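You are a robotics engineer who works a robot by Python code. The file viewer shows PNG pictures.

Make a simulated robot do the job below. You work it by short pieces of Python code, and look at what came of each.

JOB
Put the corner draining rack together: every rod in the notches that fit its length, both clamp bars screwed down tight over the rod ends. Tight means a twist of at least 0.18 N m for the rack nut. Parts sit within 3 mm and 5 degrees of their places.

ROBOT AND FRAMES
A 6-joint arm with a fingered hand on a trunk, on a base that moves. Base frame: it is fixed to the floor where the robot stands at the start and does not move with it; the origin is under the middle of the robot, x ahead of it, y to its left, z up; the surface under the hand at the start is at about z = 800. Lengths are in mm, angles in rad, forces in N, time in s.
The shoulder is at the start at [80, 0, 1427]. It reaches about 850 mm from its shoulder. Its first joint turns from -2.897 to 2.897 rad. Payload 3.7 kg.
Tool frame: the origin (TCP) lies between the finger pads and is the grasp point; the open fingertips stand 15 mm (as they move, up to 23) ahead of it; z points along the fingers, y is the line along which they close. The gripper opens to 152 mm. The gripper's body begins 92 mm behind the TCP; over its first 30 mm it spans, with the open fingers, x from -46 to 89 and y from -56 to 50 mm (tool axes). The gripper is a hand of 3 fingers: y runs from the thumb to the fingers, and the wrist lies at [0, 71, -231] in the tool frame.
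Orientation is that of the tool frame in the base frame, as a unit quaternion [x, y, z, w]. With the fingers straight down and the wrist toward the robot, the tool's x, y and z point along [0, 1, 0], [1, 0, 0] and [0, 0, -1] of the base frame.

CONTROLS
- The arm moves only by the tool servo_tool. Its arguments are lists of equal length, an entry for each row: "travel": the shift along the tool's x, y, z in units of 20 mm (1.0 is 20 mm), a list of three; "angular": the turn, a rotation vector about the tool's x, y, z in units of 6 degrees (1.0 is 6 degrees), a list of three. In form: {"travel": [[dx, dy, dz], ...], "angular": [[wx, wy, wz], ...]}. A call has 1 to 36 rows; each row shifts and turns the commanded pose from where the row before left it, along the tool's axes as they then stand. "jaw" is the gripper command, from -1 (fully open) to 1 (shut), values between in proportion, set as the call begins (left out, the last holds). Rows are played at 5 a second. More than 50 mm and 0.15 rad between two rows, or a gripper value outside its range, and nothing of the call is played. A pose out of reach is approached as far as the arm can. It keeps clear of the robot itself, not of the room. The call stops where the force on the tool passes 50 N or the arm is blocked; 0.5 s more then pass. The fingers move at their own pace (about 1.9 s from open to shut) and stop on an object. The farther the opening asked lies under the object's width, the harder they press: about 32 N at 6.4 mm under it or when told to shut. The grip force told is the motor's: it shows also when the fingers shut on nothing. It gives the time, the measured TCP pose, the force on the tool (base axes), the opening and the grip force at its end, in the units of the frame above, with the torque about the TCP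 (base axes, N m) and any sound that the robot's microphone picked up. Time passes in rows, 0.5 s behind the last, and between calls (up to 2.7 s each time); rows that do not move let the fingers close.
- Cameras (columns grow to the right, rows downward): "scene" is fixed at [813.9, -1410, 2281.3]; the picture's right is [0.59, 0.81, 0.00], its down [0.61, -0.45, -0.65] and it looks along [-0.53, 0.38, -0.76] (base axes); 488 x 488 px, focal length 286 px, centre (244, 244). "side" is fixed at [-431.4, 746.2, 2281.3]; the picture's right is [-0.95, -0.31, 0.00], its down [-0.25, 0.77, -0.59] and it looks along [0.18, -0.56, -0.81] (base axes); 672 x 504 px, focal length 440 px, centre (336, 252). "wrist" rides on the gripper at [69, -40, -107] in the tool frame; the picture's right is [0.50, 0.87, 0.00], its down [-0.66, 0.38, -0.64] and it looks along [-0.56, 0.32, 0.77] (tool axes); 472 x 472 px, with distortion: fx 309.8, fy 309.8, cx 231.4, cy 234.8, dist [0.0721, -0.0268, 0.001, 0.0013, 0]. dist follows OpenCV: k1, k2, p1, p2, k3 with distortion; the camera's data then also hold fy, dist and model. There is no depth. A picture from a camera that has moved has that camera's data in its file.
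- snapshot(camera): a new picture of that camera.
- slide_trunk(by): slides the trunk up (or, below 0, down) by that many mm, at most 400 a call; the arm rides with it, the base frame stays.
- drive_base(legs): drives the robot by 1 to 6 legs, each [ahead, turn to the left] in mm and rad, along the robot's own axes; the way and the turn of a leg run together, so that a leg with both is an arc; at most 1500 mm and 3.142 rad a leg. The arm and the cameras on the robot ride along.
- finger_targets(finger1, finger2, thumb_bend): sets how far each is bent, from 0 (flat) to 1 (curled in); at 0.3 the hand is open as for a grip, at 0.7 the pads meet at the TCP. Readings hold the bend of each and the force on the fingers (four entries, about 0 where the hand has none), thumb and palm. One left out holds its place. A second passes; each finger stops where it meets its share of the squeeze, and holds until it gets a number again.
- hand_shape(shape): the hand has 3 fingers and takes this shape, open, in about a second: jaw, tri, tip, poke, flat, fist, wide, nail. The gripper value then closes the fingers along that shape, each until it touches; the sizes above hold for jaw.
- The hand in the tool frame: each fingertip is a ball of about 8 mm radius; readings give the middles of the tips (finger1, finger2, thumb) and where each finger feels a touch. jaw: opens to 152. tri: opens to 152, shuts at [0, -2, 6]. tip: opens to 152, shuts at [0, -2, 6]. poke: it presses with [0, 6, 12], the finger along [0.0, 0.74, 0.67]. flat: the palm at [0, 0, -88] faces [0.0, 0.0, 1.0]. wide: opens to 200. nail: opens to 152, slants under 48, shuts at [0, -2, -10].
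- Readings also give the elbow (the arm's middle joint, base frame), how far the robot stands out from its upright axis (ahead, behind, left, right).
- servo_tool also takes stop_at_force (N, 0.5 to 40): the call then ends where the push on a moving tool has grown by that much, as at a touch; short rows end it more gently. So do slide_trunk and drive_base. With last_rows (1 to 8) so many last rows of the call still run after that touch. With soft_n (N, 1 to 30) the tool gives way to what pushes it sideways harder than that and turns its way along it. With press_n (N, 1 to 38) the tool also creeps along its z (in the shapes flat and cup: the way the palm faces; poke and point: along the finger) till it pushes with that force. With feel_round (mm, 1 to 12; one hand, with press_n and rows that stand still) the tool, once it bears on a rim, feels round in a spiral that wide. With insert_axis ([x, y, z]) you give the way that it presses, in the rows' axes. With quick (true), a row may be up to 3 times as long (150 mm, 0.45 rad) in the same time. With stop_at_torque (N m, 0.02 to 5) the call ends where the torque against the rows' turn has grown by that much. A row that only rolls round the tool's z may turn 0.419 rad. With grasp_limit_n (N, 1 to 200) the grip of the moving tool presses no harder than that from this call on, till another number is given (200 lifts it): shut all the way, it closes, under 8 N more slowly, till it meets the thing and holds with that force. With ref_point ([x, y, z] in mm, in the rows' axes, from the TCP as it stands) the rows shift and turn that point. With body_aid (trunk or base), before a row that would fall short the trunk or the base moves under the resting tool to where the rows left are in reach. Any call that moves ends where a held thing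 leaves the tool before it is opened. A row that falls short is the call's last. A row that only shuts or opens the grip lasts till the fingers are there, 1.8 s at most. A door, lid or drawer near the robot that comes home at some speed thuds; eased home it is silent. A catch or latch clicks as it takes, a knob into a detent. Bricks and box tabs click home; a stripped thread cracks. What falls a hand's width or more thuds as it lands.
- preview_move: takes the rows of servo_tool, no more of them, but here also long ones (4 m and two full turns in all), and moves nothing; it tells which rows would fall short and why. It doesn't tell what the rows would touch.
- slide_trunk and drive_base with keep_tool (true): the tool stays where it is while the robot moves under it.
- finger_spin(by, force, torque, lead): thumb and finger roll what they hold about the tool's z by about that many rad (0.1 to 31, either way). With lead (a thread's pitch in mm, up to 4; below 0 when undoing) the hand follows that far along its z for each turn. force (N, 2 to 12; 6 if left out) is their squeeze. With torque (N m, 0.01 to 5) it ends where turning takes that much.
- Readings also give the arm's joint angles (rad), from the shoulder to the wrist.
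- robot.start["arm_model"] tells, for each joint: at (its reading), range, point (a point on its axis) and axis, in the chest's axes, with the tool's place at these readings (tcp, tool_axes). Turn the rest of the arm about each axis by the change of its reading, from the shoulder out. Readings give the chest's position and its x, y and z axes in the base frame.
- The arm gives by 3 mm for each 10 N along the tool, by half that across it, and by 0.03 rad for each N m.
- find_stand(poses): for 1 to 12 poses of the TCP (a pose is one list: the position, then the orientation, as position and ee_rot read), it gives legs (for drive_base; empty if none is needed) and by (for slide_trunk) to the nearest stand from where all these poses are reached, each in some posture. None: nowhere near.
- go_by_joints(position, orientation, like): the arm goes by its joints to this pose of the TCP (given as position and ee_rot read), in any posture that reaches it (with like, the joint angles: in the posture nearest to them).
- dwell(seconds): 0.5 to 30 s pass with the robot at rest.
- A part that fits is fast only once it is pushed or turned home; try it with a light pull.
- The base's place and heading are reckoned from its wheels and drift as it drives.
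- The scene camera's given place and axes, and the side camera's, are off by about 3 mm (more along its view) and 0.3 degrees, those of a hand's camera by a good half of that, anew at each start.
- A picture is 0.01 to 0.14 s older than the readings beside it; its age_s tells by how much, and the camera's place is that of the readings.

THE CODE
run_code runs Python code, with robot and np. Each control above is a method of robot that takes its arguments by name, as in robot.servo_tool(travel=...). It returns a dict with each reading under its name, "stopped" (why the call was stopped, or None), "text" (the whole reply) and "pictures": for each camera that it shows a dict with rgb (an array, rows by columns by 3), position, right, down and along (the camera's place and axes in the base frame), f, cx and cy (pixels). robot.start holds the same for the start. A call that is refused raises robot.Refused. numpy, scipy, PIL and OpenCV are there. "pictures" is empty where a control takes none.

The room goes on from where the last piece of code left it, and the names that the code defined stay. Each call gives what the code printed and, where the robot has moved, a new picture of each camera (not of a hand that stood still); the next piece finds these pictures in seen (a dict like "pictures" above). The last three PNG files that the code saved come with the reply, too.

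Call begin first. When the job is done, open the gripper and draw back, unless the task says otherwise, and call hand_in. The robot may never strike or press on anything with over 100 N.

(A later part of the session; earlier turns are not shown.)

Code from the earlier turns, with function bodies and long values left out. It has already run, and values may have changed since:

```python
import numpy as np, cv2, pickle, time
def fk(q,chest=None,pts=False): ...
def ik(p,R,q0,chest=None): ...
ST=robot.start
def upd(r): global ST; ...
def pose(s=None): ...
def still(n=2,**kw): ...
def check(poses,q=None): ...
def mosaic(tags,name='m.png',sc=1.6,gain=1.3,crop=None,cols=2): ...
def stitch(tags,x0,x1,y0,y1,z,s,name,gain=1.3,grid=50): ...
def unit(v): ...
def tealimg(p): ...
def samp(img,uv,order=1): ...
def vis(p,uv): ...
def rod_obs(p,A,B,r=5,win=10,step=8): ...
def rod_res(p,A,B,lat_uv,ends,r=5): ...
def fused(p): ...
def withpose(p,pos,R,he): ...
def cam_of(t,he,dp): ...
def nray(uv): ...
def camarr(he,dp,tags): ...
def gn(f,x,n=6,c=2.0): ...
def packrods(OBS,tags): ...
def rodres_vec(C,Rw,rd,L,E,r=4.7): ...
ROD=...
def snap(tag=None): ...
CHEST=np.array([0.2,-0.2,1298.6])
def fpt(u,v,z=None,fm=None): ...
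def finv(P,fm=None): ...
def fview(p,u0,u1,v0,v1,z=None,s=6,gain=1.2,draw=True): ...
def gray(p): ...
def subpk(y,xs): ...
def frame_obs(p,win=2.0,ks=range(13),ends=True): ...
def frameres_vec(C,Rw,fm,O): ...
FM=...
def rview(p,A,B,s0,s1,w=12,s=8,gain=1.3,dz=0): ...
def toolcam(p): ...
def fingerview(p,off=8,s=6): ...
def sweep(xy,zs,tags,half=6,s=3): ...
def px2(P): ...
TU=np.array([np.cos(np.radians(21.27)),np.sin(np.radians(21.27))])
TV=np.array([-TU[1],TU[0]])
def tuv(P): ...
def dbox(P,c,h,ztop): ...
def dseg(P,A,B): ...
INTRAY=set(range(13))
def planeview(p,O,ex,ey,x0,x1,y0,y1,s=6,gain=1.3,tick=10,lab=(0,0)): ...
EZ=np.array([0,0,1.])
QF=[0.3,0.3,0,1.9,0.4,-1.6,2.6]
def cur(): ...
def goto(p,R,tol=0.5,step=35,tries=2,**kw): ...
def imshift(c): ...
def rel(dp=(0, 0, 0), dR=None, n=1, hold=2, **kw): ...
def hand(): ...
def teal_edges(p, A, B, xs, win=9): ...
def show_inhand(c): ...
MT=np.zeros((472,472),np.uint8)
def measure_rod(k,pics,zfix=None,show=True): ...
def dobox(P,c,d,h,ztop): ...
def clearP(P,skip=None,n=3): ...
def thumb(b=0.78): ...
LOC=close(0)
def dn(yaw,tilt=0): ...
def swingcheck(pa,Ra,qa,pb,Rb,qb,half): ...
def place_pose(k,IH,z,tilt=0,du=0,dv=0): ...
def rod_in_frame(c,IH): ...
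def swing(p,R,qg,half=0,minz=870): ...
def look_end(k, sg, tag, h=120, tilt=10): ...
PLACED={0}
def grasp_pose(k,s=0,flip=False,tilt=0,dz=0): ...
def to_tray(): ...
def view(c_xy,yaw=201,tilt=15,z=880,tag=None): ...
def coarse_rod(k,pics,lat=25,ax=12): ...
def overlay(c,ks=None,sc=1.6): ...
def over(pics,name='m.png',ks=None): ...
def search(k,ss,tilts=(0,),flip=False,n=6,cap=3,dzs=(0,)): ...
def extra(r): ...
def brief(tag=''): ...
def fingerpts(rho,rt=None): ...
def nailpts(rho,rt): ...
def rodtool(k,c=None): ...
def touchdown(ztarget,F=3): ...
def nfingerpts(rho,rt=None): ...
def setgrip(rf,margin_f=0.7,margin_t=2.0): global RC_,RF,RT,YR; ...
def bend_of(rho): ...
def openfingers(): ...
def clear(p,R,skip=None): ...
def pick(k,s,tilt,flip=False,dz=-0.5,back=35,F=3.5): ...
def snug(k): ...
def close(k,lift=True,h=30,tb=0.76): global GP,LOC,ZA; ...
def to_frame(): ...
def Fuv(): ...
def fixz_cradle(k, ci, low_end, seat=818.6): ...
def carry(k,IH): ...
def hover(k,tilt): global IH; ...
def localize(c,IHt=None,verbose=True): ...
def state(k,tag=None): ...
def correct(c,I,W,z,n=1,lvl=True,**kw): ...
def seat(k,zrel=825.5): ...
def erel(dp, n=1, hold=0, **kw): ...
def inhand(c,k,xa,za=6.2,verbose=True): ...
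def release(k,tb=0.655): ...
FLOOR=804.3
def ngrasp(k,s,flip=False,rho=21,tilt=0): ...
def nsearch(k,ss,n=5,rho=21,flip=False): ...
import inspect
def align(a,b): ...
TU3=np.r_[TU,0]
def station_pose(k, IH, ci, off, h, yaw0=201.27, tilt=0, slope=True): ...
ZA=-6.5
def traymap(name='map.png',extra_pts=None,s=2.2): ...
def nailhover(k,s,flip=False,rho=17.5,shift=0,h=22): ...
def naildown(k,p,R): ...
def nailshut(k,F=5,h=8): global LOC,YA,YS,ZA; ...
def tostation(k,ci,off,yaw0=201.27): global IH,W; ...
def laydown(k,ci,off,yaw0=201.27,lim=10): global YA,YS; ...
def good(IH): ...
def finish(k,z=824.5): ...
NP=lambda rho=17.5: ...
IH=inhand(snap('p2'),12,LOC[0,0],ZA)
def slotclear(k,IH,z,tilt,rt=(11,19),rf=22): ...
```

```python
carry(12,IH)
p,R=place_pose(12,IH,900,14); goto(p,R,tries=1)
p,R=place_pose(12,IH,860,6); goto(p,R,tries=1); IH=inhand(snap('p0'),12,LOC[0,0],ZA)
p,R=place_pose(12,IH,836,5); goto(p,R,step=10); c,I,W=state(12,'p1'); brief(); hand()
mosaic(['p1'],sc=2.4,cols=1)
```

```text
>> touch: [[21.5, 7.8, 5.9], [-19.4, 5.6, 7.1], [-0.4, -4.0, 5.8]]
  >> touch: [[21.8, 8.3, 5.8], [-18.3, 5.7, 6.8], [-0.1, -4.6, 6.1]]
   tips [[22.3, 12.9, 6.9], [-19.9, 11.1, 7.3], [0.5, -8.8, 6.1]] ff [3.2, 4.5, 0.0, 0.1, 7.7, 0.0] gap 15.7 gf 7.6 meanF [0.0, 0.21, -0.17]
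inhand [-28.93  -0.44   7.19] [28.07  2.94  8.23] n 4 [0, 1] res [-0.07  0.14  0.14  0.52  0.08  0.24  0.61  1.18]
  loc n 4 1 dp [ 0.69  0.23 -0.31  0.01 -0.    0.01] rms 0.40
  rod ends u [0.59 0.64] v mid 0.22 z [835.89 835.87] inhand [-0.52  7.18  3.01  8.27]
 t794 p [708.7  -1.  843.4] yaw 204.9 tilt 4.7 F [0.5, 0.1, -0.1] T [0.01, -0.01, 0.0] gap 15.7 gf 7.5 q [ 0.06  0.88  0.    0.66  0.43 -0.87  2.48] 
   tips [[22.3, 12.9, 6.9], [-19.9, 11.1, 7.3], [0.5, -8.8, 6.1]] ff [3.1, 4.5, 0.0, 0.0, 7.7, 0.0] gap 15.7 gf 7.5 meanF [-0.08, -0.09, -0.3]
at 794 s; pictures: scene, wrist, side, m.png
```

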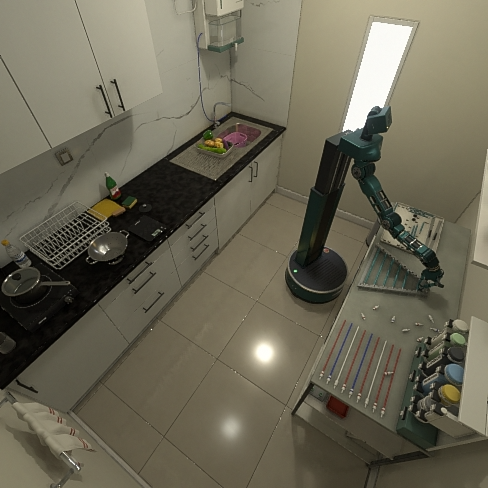

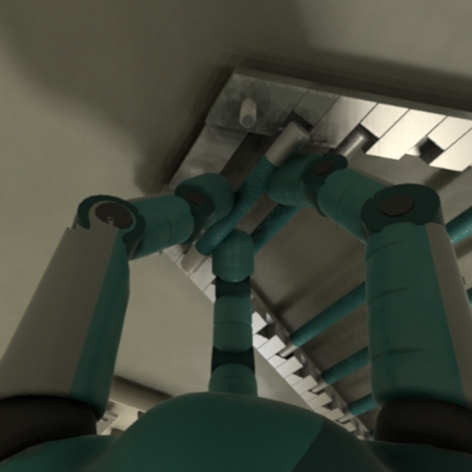

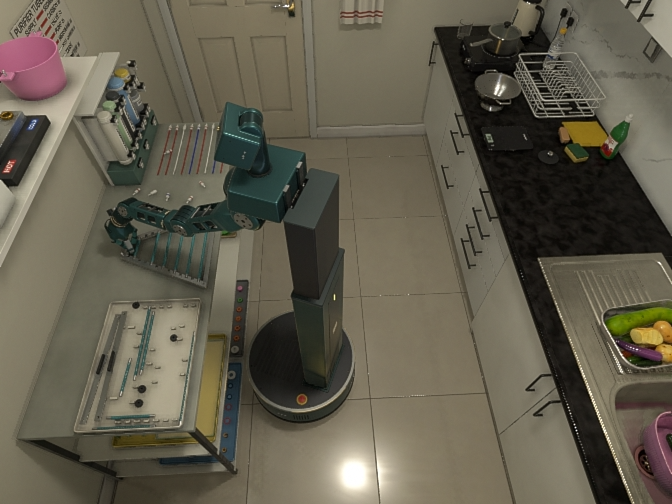

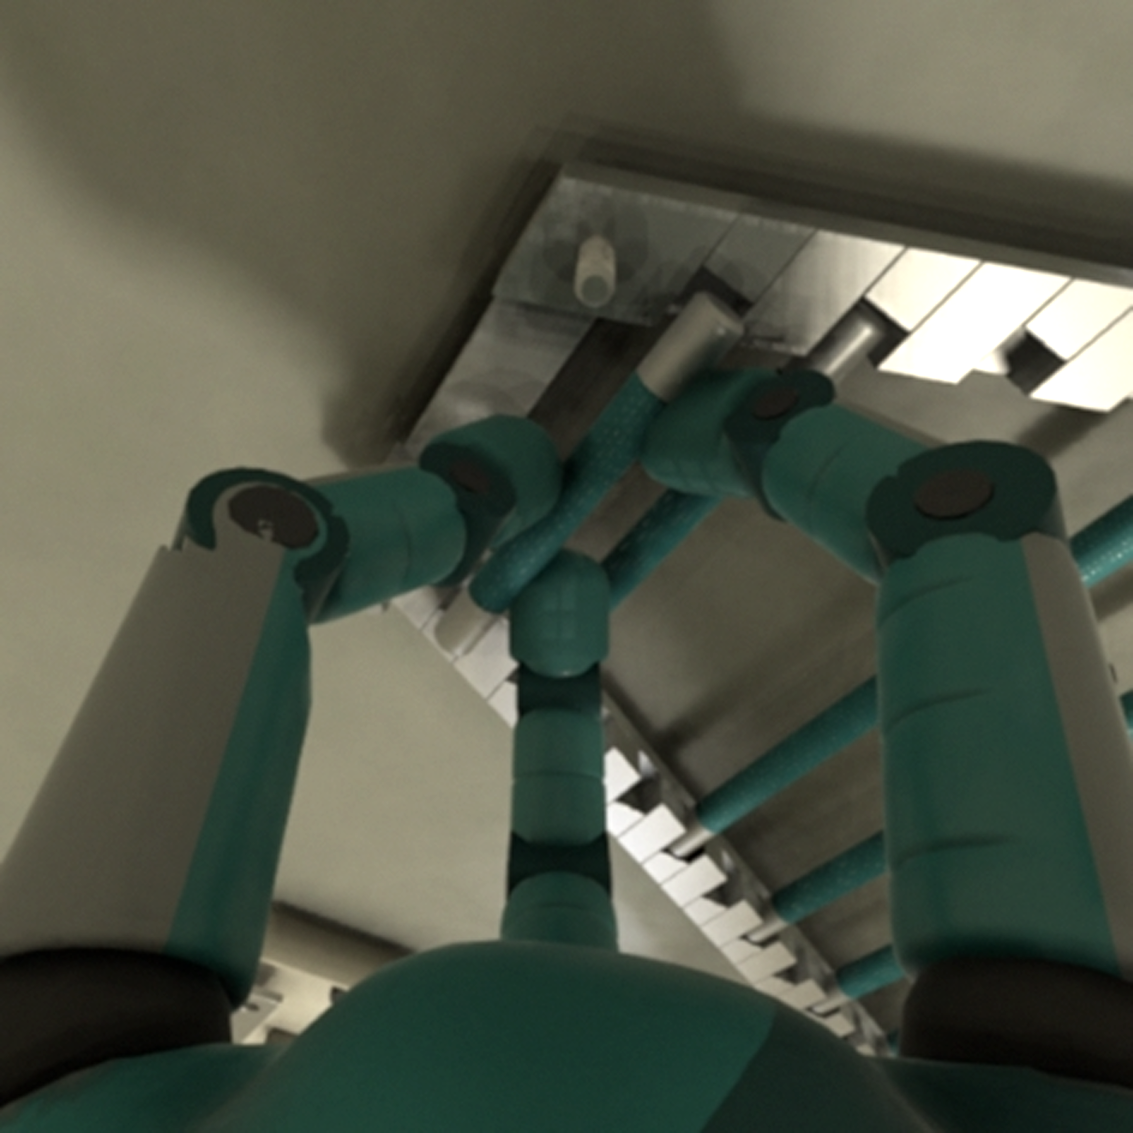

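```python
def seat2(k,zrel=826.5,zh=834.3,tol=0.7):
    c,I,W=state(k)
    for i in range(6):
        correct(c,I,W,zh,n=2); c,I,W=state(k,'p0')
        if abs(W[:,1].mean())<0.5 and np.abs(W[:,0]).max()<tol: break
    correct(c,I,W*[0.5,0.5,1],829.5,n=3,lvl=False,stop_at_force=3.5); c,I2,W=state(k,'p1')
    if np.abs(I2-I).max()>1.5: hand(); return False
    correct(c,I,W*[0.3,0.3,1],zrel,n=2,lvl=False,stop_at_force=3.5); c,I2,W=state(k,'p1'); hand()
    return W[:,2].max()<zrel+2.2 and np.abs(I2-I).max()<2.5
ok=seat2(12); print(ok); mosaic(['p0','p1'],sc=2)
```

```text
loc n 4 1 dp [ 0.69  0.22 -0.31  0.01 -0.    0.01] rms 0.40
  rod ends u [1.05 0.45] v mid 0.23 z [835.76 835.93] inhand [-0.97  7.34  3.2   8.2 ]
  >> touch: [[22.0, 7.3, 6.8], [-19.4, 5.1, 6.7], [0.4, -2.3, 6.7]]
  loc n 4 1 dp [ 0.41  0.24 -0.23  0.01 -0.    0.01] rms 0.37
  rod ends u [-0.35  0.17] v mid -0.12 z [834.84 834.81] inhand [-0.53  7.15  3.04  8.27]
  >> touch: [[22.0, 7.6, 6.8], [-18.7, 5.8, 6.5], [-0.3, -2.8, 6.2]]
  loc n 4 1 dp [-0.15  0.12  0.08 -0.    0.   -0.01] rms 0.19
  rod ends u [-0.54 -0.44] v mid 0.09 z [828.72 828.7 ] inhand [-0.42  7.15  3.05  8.25]
  >> touch: [[22.2, 7.2, 7.7], [-19.4, 5.0, 6.6], [-0.5, -3.6, 5.2]]
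  loc n 4 1 dp [ 0.4   0.4  -0.22  0.01 -0.    0.  ] rms 0.50
  rod ends u [ 0.05 -0.25] v mid -0.22 z [827.21 827.44] inhand [-0.77  7.37  3.1   8.15]
   tips [[22.3, 12.9, 6.9], [-19.9, 11.1, 7.3], [0.5, -8.8, 6.1]] ff [3.2, 4.6, 0.1, 0.0, 7.7, 0.0] gap 15.7 gf 7.7 meanF [0.24, -0.17, -0.16]
True
at 797 s; pictures: scene, wrist, side, m.png
```

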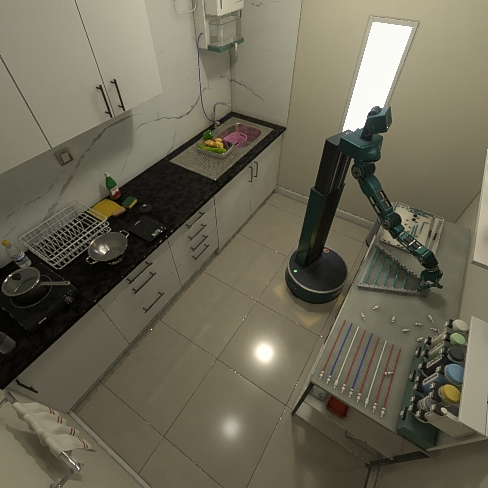

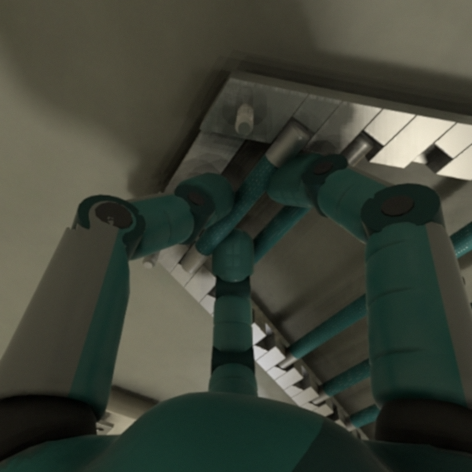

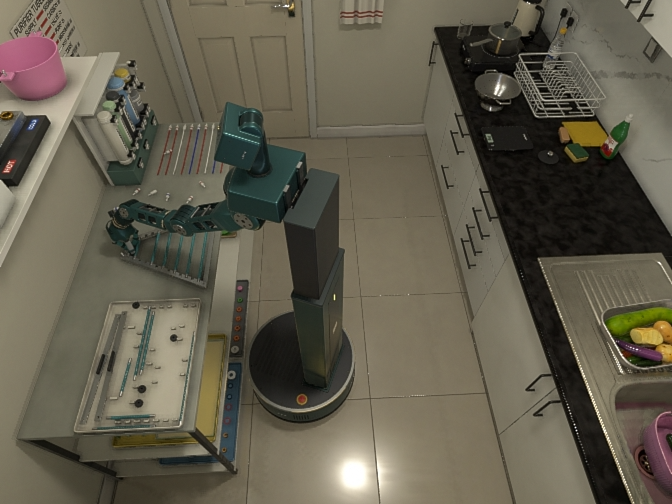

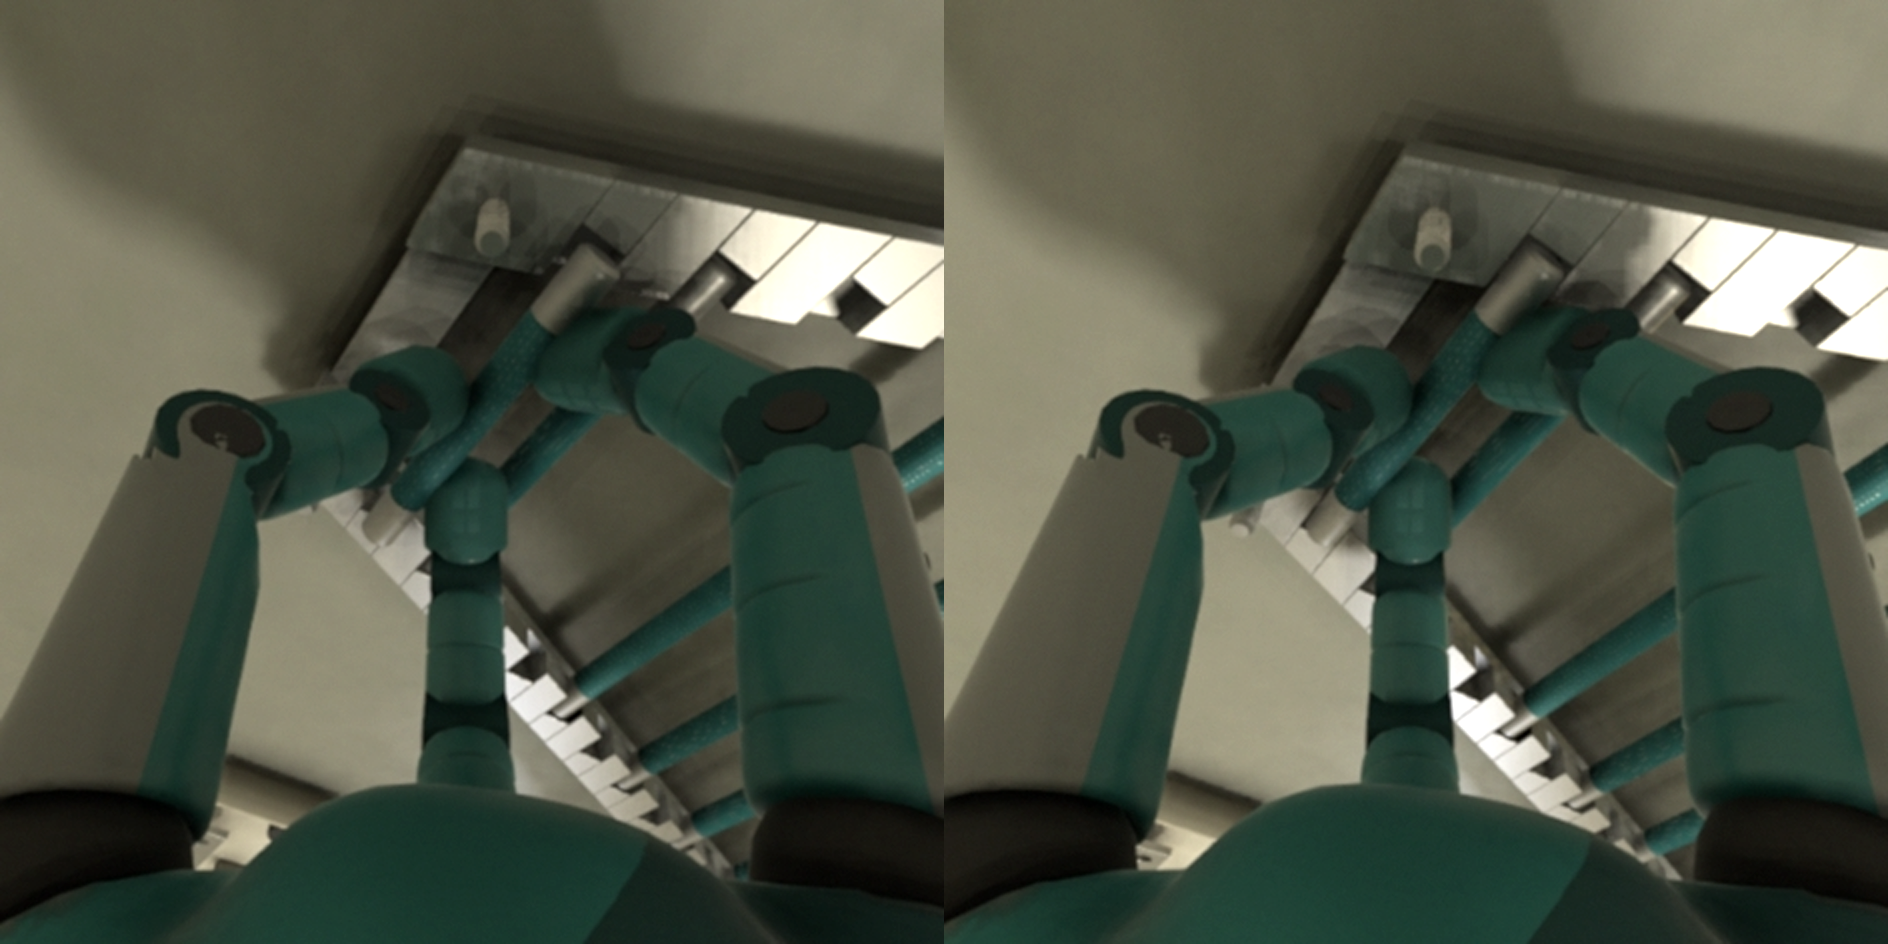

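```python
def release2(k,tb=0.655,sh=1.5):
    thumb(tb); R=pose()[1]
    erel(R[:,1]*sh,hold=2); hand(); c=snap('r0'); erel(-R[:,2]*4+R[:,1]*0.8,n=2); erel(-R[:,2]*10,n=2); erel((0,0,25),n=2,hold=2); PLACED.add(k); INTRAY.discard(k); snap('r1')
rel((0,0,-1.0),n=1,stop_at_force=3.5); hand()
release2(12); mosaic(['r0','r1'],sc=2)
```

```text
>> touch: [[22.5, 7.8, 6.5], [-19.7, 7.5, 6.0], [1.1, -3.2, 6.3]]
   tips [[22.3, 12.9, 6.9], [-19.2, 11.5, 6.8], [0.5, -8.8, 6.1]] ff [3.1, 5.1, 0.1, 0.1, 7.8, 0.1] gap 15.5 gf 7.9 meanF [0.32, -0.16, 0.16]
  >> touch: [-, [-18.0, 3.6, 7.2], -]
  >> touch: [-, [-17.3, 6.5, 6.9], -]
   tips [[21.0, 11.9, 7.0], [-16.3, 9.8, 5.5], [-0.5, -16.0, 6.8]] ff [0.0, 0.6, 0.0, 0.0, 0.0, 0.0] gap 21.0 gf 0.1 meanF [-1.02, 0.01, 0.29]
at 802 s; pictures: scene, wrist, side, m.png
```

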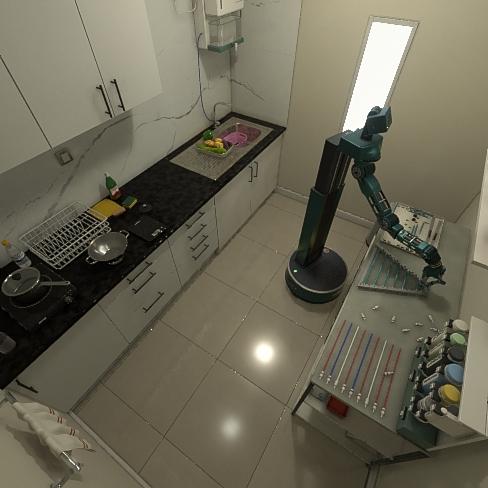

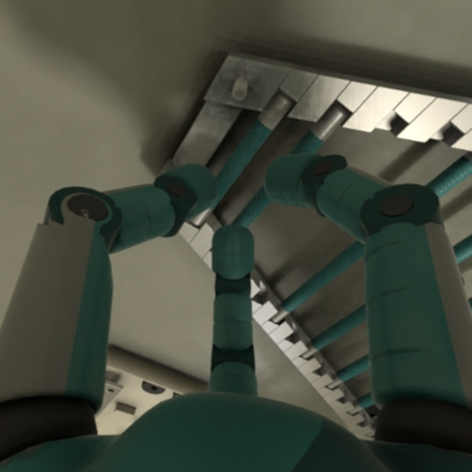

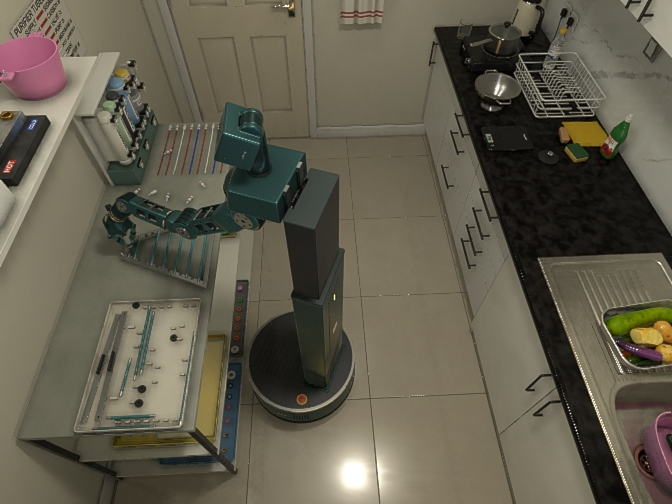

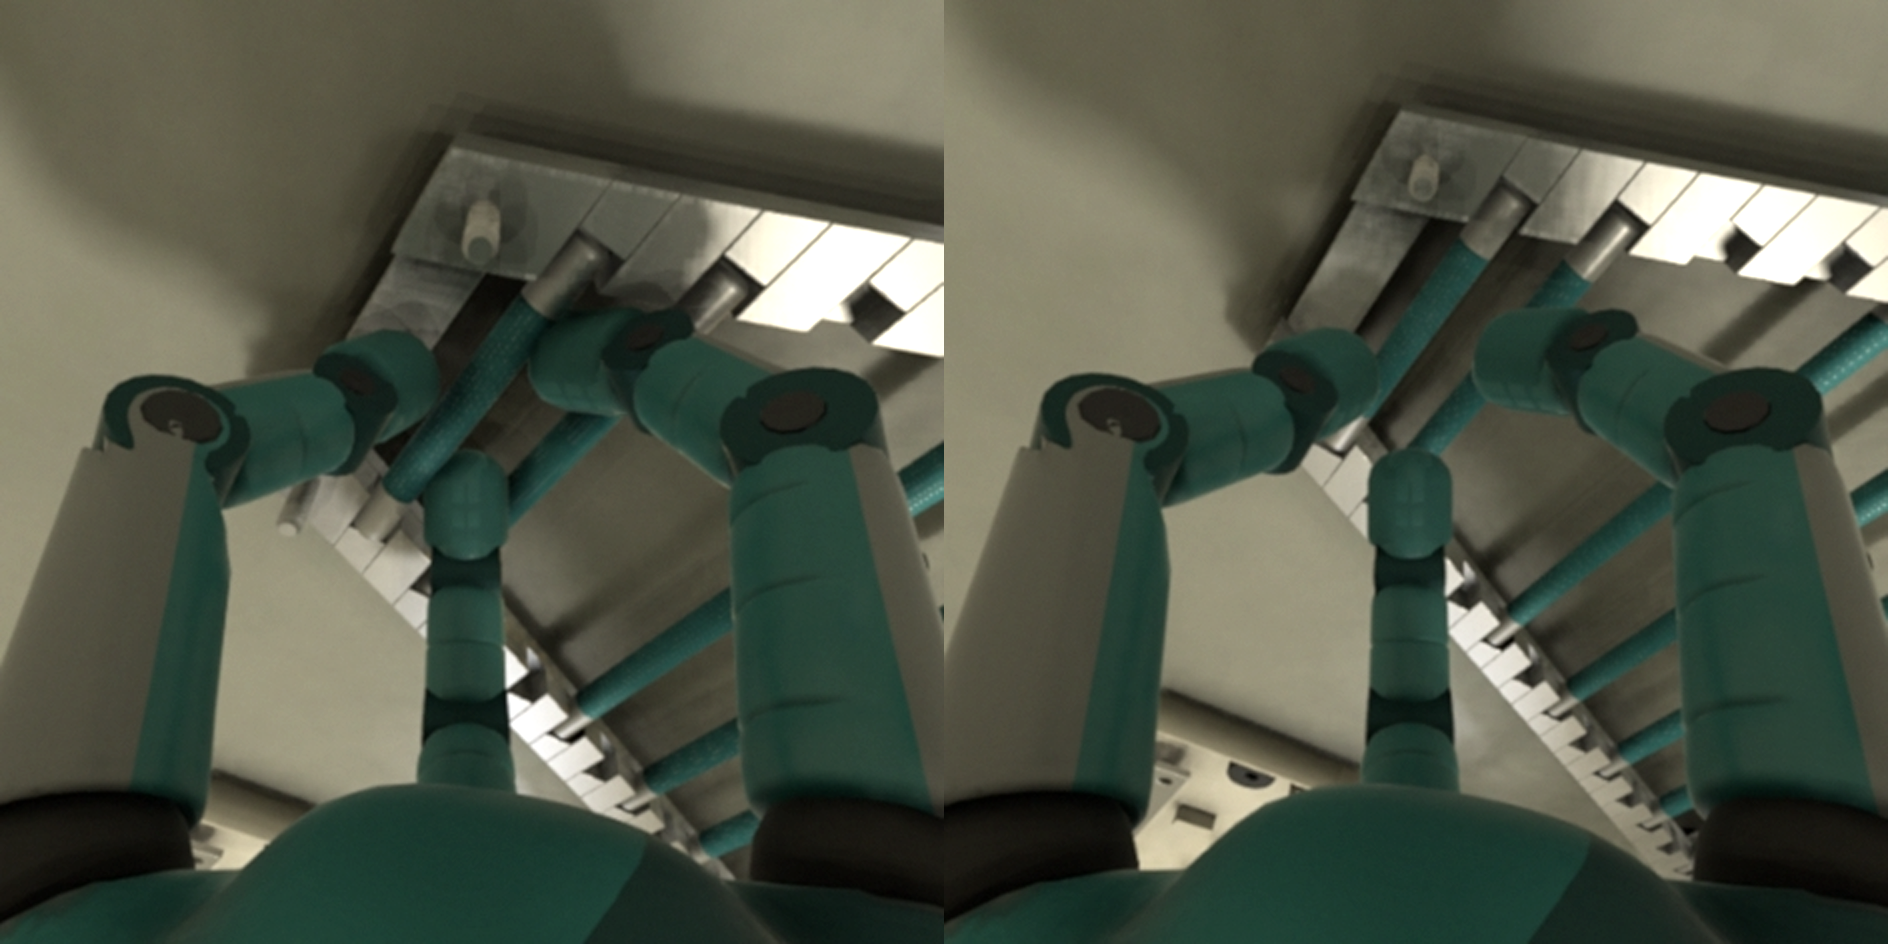

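```python
goto([660,-20,900],dn(201,15),tries=1)
to_tray()
upd(robot.finger_targets(finger1=bend_of(27),finger2=bend_of(27),thumb_bend=bend_of(18))); hand()
def uv3(u,v,z): return np.r_[TU*u+TV*v,z]
R=dn(201.3,0); tt=np.array(ST['fingertips'][2])
for h in (14,9.5):
  for du in (0,-15,-35):
    p=uv3(523.8+du,70,FLOOR+h)-R@np.array([0,-18,6]); print(h,du,clearP(fingerpts(27,18)@R.T+p,5))
p=uv3(523.8,70,FLOOR+14)-R@np.array([0,-18,6])
goto(p+[0,0,60],R,tries=1); c1=snap('a'); c1['mask']=MT
goto(p+[0,0,15],R,step=15); c2=snap('b'); c2['mask']=MT
measure_rod(5,[c1,c2]); measure_rod(3,[c1,c2]); over([c1,c2])
```

```text
tips [[22.6, 13.2, 7.4], [-22.6, 12.9, 5.6], [0.1, -17.0, 6.3]] ff [0.0, 0.1, 0.1, 0.0, 0.0, 0.0] gap 23.4 gf 0.1 meanF [0.38, -0.27, -0.02]
14 0 [(-2.2, 'rod3'), (12.0, 'cr23'), (17.6, 'cr22')]
14 -15 [(8.4, 'rod3'), (11.9, 'cr22'), (14.4, 'cr23')]
14 -35 [(8.1, 'cr19'), (11.9, 'cr22'), (22.6, 'rod3')]
9.5 0 [(-5.4, 'rod3'), (9.2, 'cr23'), (15.6, 'cr22')]
9.5 -15 [(5.2, 'rod3'), (9.2, 'cr22'), (12.5, 'cr23')]
9.5 -35 [(6.1, 'cr19'), (9.2, 'cr22'), (19.9, 'rod3')]
rod 5 moved [ 0.49 -0.14 -0.04 -0.11 -0.08  0.04] uv [513.05 259.29 514.69  48.38] n [(12, [0, 1]), (12, [1])] rms 0.27
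rod 3 moved [ 0.65 -0.07  0.    0.1  -0.29  0.02] uv [530.49 278.01 533.39  22.93] n [(8, [1]), (5, [1])] rms 0.29
at 820 s; pictures: scene, wrist, side, m.png
```

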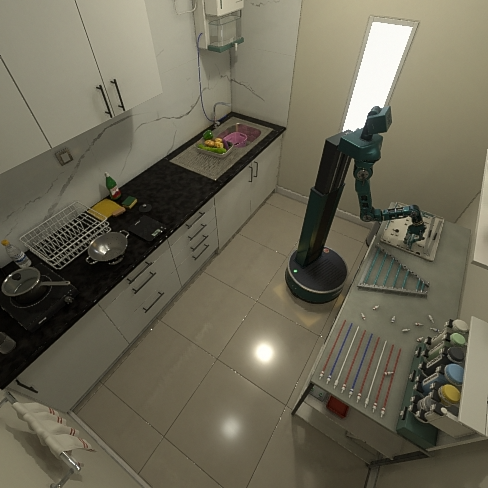

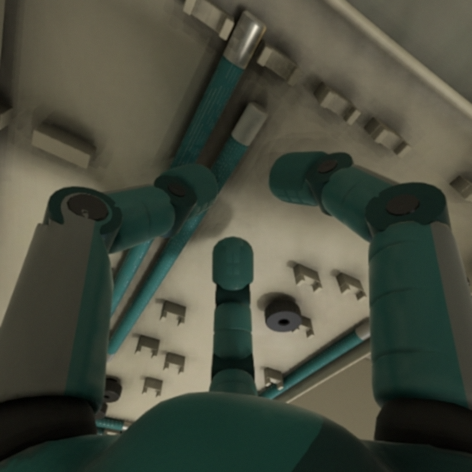

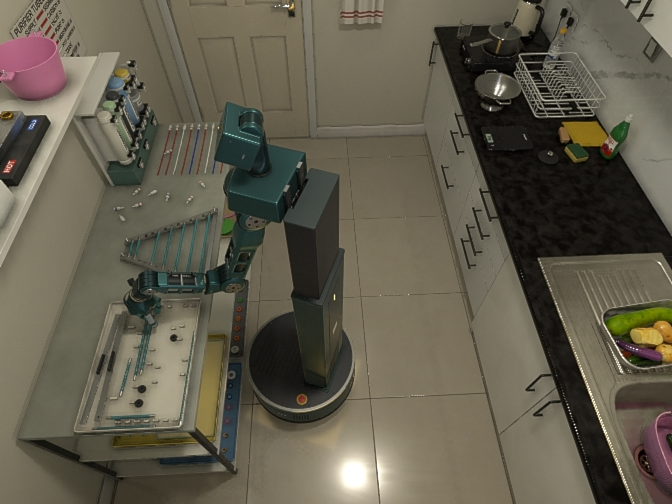

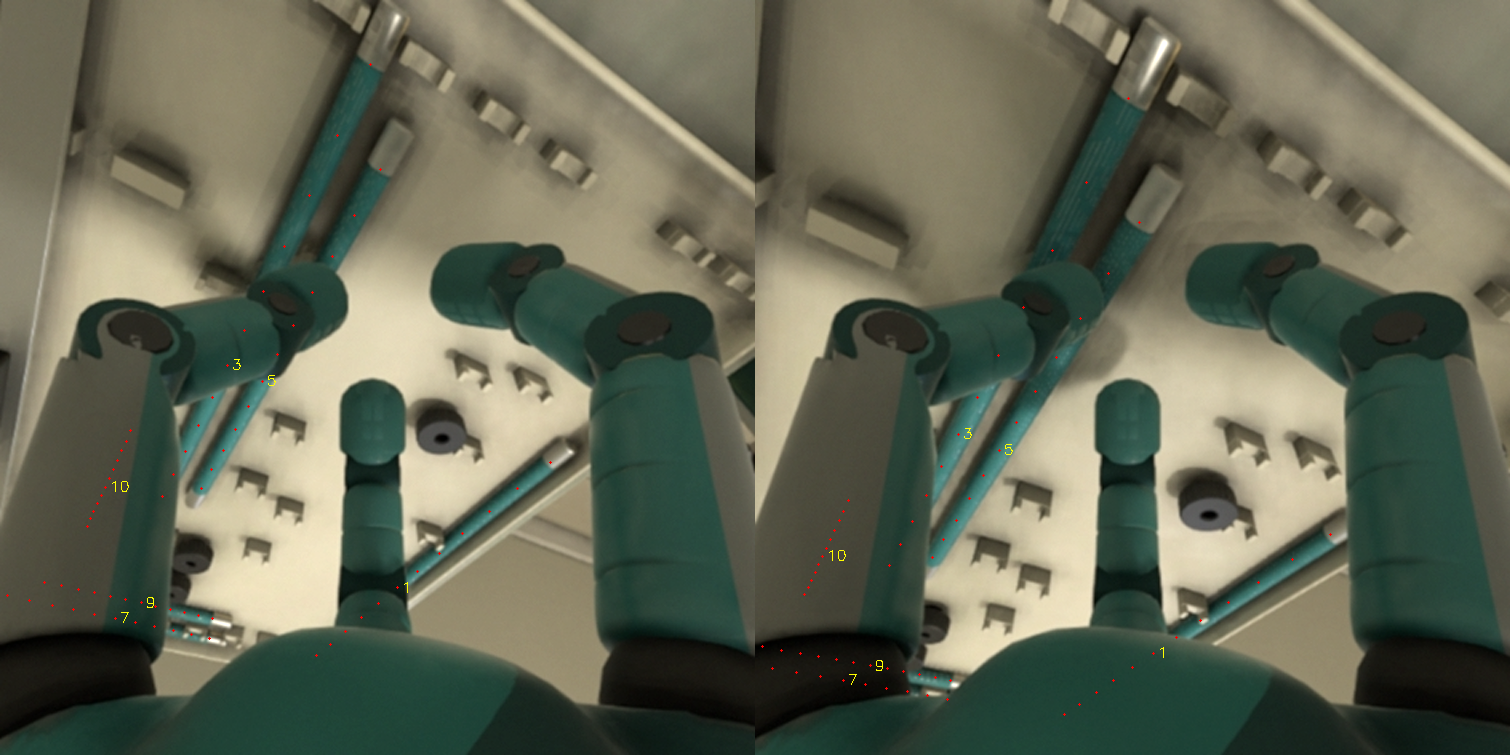

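```python
TH=np.array([0,-17.5,6]); R=dn(201.3,0)
p=uv3(521.3,70,FLOOR+14.5)-R@TH
goto(p+[0,0,5],R,step=5); goto(p,R,step=2,tries=1,stop_at_force=3); brief(); hand(); snap('a')
rel(-TU3*7-EZ*2.5,n=5,stop_at_force=3); brief(); hand(); snap('b')
mosaic(['a','b'])
```

```text
t823 p [443.7 248.3 824. ] yaw 201.3 tilt 0.0 F [0.4, -0.3, 0.1] T [0.0, 0.0, 0.0] gap 24.8 gf 0.0 q [-0.64  0.26  0.    1.75 -0.18 -1.33 -2.89] 
   tips [[22.6, 13.2, 7.4], [-23.6, 14.1, 5.8], [0.3, -19.1, 6.2]] ff [0.0, 0.0, 0.0, 0.1, 0.2, 0.0] gap 24.8 gf 0.0 meanF [0.24, 0.12, 0.05]
 t825 p [437.5 246.  822.3] yaw 201.3 tilt 0.0 F [0.0, 0.8, 0.6] T [0.01, -0.01, -0.04] gap 24.2 gf 0.0 q [-0.65  0.23  0.    1.77 -0.18 -1.33 -2.89] 
   tips [[22.6, 13.2, 7.4], [-23.6, 14.1, 5.8], [-0.2, -16.8, 6.0]] ff [0.0, 0.1, 0.1, 0.1, 0.0, 0.0] gap 24.2 gf 0.0 meanF [0.0, -0.1, -0.03]
at 825 s; pictures: scene, wrist, side, m.png
```

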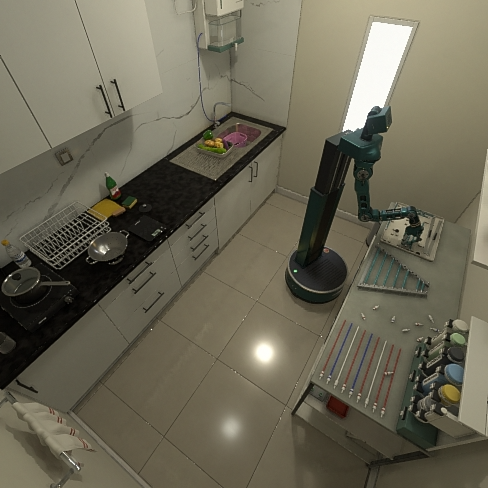

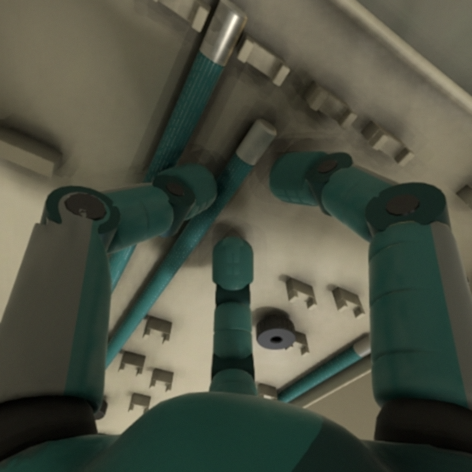

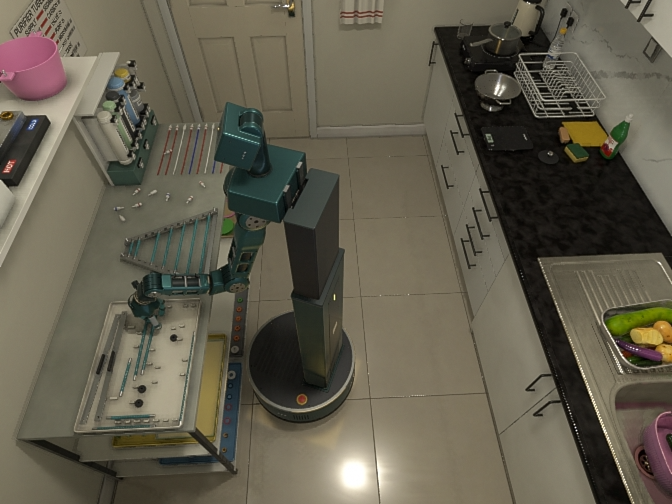

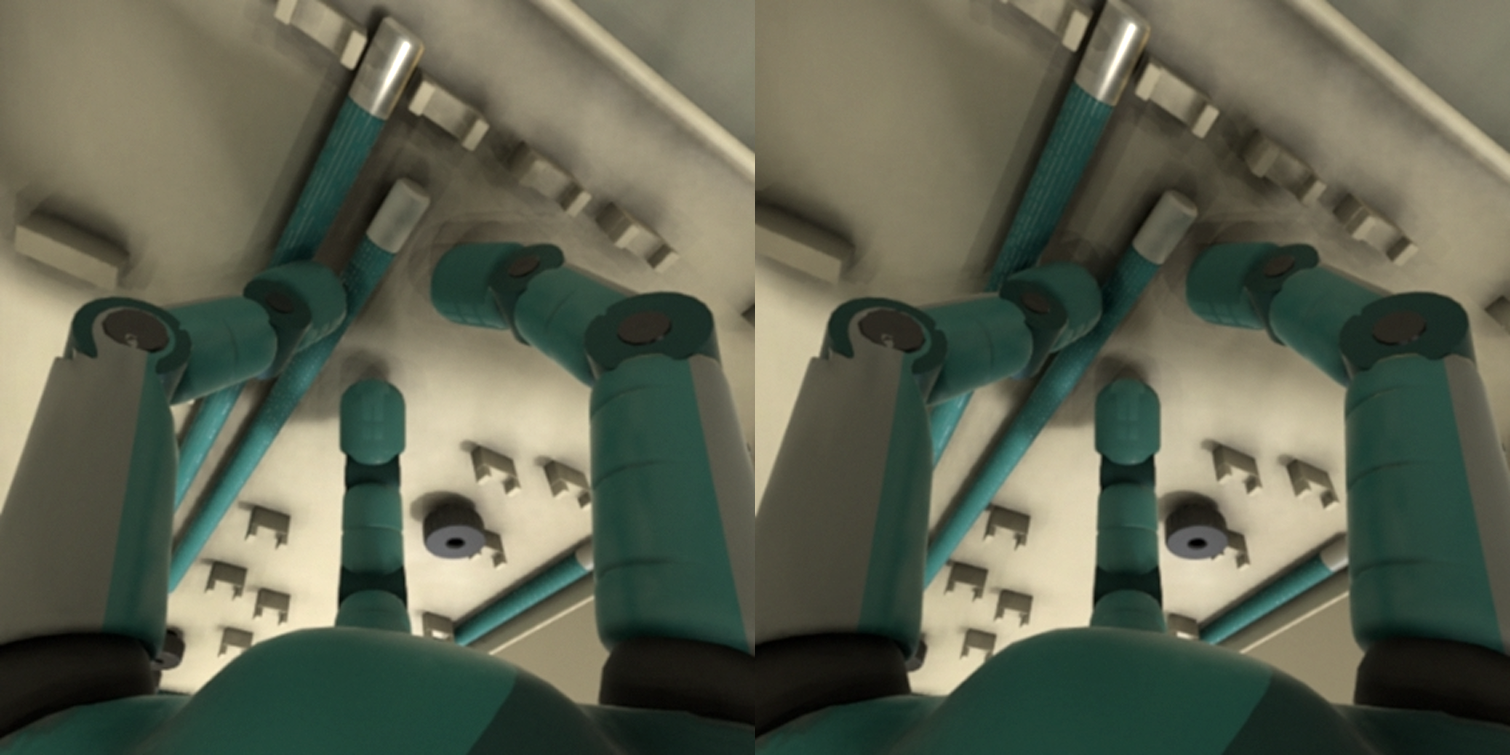

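```python
rel(-TU3*22-EZ*1.5,n=11,stop_at_force=3); brief(); hand(); snap('c')
erel(TU3*1.5+EZ*1); erel((0,0,20),n=3); erel((0,0,30),n=2,hold=1)
c1=view(uv3(510,110,0)[:2],z=875,tag='a'); c2=view(uv3(520,200,0)[:2],z=875,tag='b')
over([c1,c2])
```

```text
>> touch: [-, -, [0.1, -10.3, 10.3]]
 t828 p [418.4 237.4 822.4] yaw 201.3 tilt 0.0 F [0.3, -0.1, -0.3] T [-0.02, -0.03, 0.02] gap 23.9 gf 0.3 q [-0.66  0.18  0.    1.85 -0.19 -1.35 -2.88] 
   tips [[22.6, 13.2, 7.4], [-23.6, 14.1, 5.8], [0.0, -16.9, 6.4]] ff [0.0, 0.0, 0.0, 0.0, 0.3, 0.1] gap 23.9 gf 0.3 meanF [0.18, 0.23, 0.02]
at 834 s; pictures: scene, wrist, side, m.png
```

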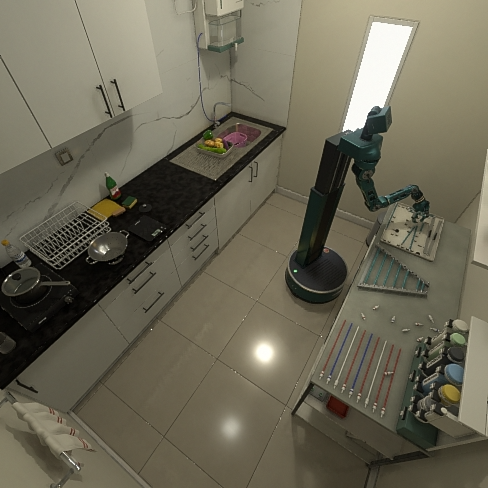

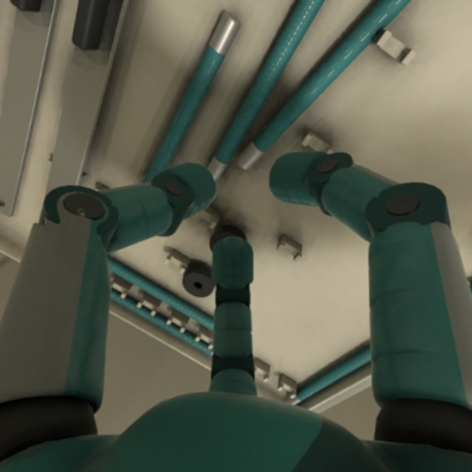

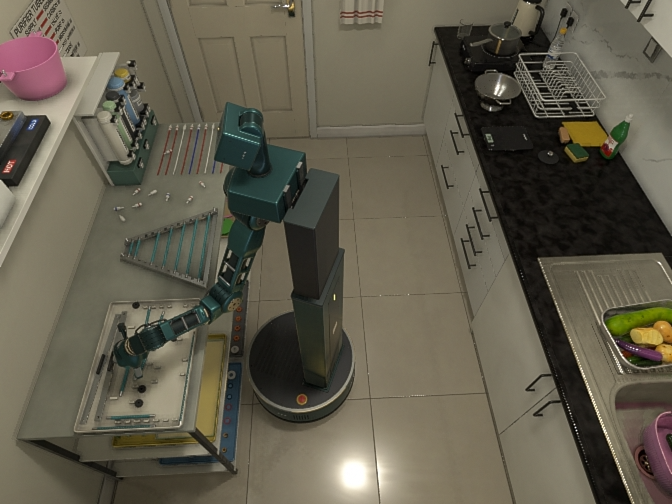

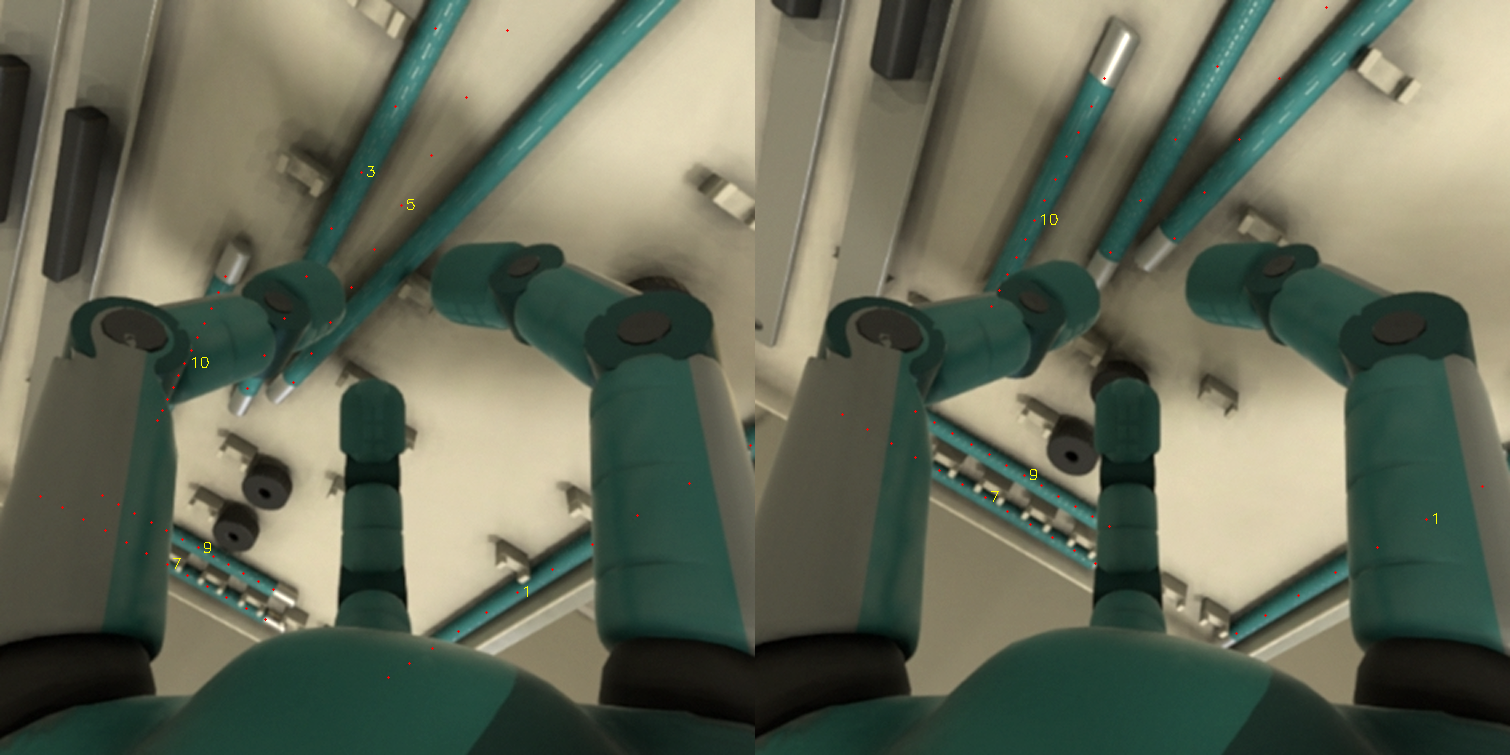

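```python
ROD[5]=np.array([uv3(514,259.5,809.3),uv3(482.5,51,809.3)])
measure_rod(5,[c1,c2]); measure_rod(3,[c1,c2]); measure_rod(10,[c1,c2]); over([c1,c2])
for s in (0,3,6,9,12):
  for sh in (0,1.5):
    p,R=ngrasp(3,s,False,17.5); print(s,sh,clearP(NP()@R.T+p-R[:,1]*sh,3))
```

```text
rod 5 moved [ 1.7  -0.1   0.   -2.47 -1.24  0.  ] uv [515.55 258.79 479.75  50.74] n [(9, []), (8, [0])] rms 0.08
rod 3 moved [ 0.16  0.06 -0.01 -0.39 -0.16 -0.  ] uv [530.65 278.01 532.97  22.92] n [(9, []), (10, [])] rms 0.14
rod 10 moved [0.51 1.02 0.   0.16 0.91 0.  ] uv [563.99 331.46 560.91 230.4 ] n [(0, []), (7, [1])] rms 0.02
0 0 [(-3.8, 'rod5'), (1.5, 'cr14'), (11.4, 'cr15')]
0 1.5 [(-2.8, 'rod5'), (2.8, 'cr14'), (11.4, 'cr15')]
3 0 [(-3.5, 'rod5'), (1.6, 'cr14'), (14.4, 'cr15')]
3 1.5 [(-2.5, 'rod5'), (2.9, 'cr14'), (13.7, 'cr15')]
6 0 [(-3.1, 'rod5'), (1.6, 'cr14'), (13.7, 'cr16')]
6 1.5 [(-2.1, 'rod5'), (2.9, 'cr14'), (12.7, 'cr16')]
9 0 [(-2.7, 'rod5'), (2.4, 'cr14'), (10.7, 'cr16')]
9 1.5 [(-1.7, 'rod5'), (3.6, 'cr14'), (10.7, 'cr16')]
12 0 [(-2.4, 'rod5'), (4.0, 'cr14'), (7.7, 'cr16')]
12 1.5 [(-1.2, 'rod5'), (4.9, 'cr14'), (7.7, 'cr16')]
at 834 s; pictures: m.png
```

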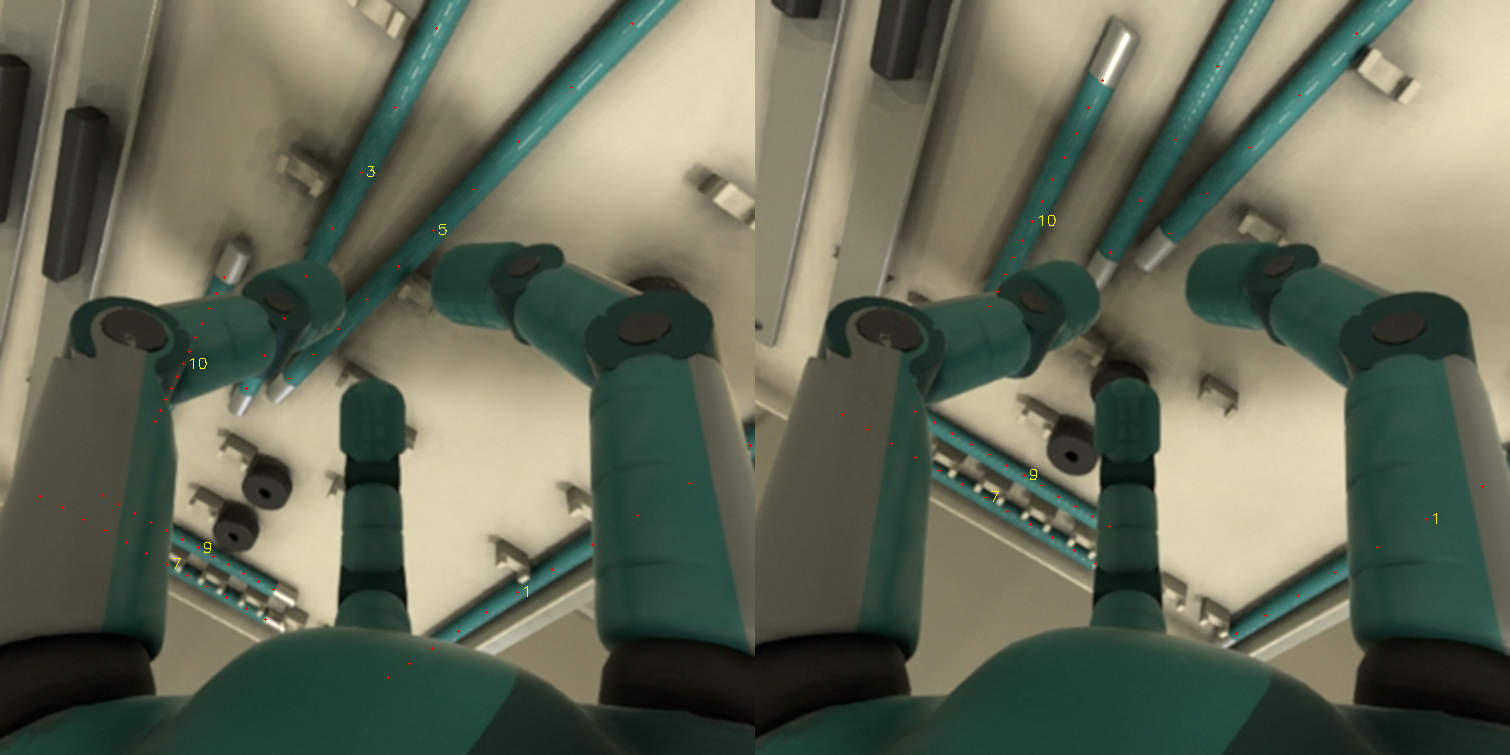

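```python
p,R=nailhover(3,6,shift=3.5,rho=17.3)
naildown(3,p,R); mosaic(['b','a'])
```

```text
tips [[15.9, 8.6, -9.4], [-15.4, 8.7, -10.0], [-0.2, -17.4, -10.2]] ff [0.0, 0.0, 0.0, 0.1, 0.0, 0.0] gap 18.3 gf 0.0 meanF [-0.14, 0.04, 0.04]
rod 3 moved [-0.31 -0.46 -0.03  0.74 -0.04 -0.04] uv [530.2  277.69 533.64  22.61] n [(17, [0]), (17, [0])] rms 0.30
[(-0.3, 'rod5'), (4.9, 'cr14'), (10.6, 'cr16')]
[-133.83   -1.55    2.49  121.27   -0.36    2.36]
  >> touch: [-, [-12.9, 2.9, -2.1], -] | stopped in row 3: the force on the tool changed by as much as was aske
 t845 p [441.3 325.6 812.1] yaw 202.3 tilt 0.1 F [0.1, 0.3, 0.7] T [-0.03, 0.0, 0.02] gap 18.3 gf 0.0 q [-0.79  0.39  0.    1.48 -0.27 -1.23 -2.74] STOP
  >> touch: [[13.4, 2.5, -2.6], [-12.7, 2.0, -1.9], -]
  >> touch: [[13.4, 2.5, -2.6], [-12.7, 2.0, -1.9], -]
   tips [[15.9, 8.6, -9.4], [-15.4, 8.7, -10.0], [-0.2, -17.4, -10.2]] ff [0.7, 1.7, 0.1, 0.1, 0.1, 0.1] gap 18.3 gf 0.1 meanF [-0.72, 0.01, 2.19]
pose z 811.3333204196573 rod [-133.89   -0.62    2.32  121.21   -1.65    1.86]
at 846 s; pictures: scene, wrist, side, m.png
```

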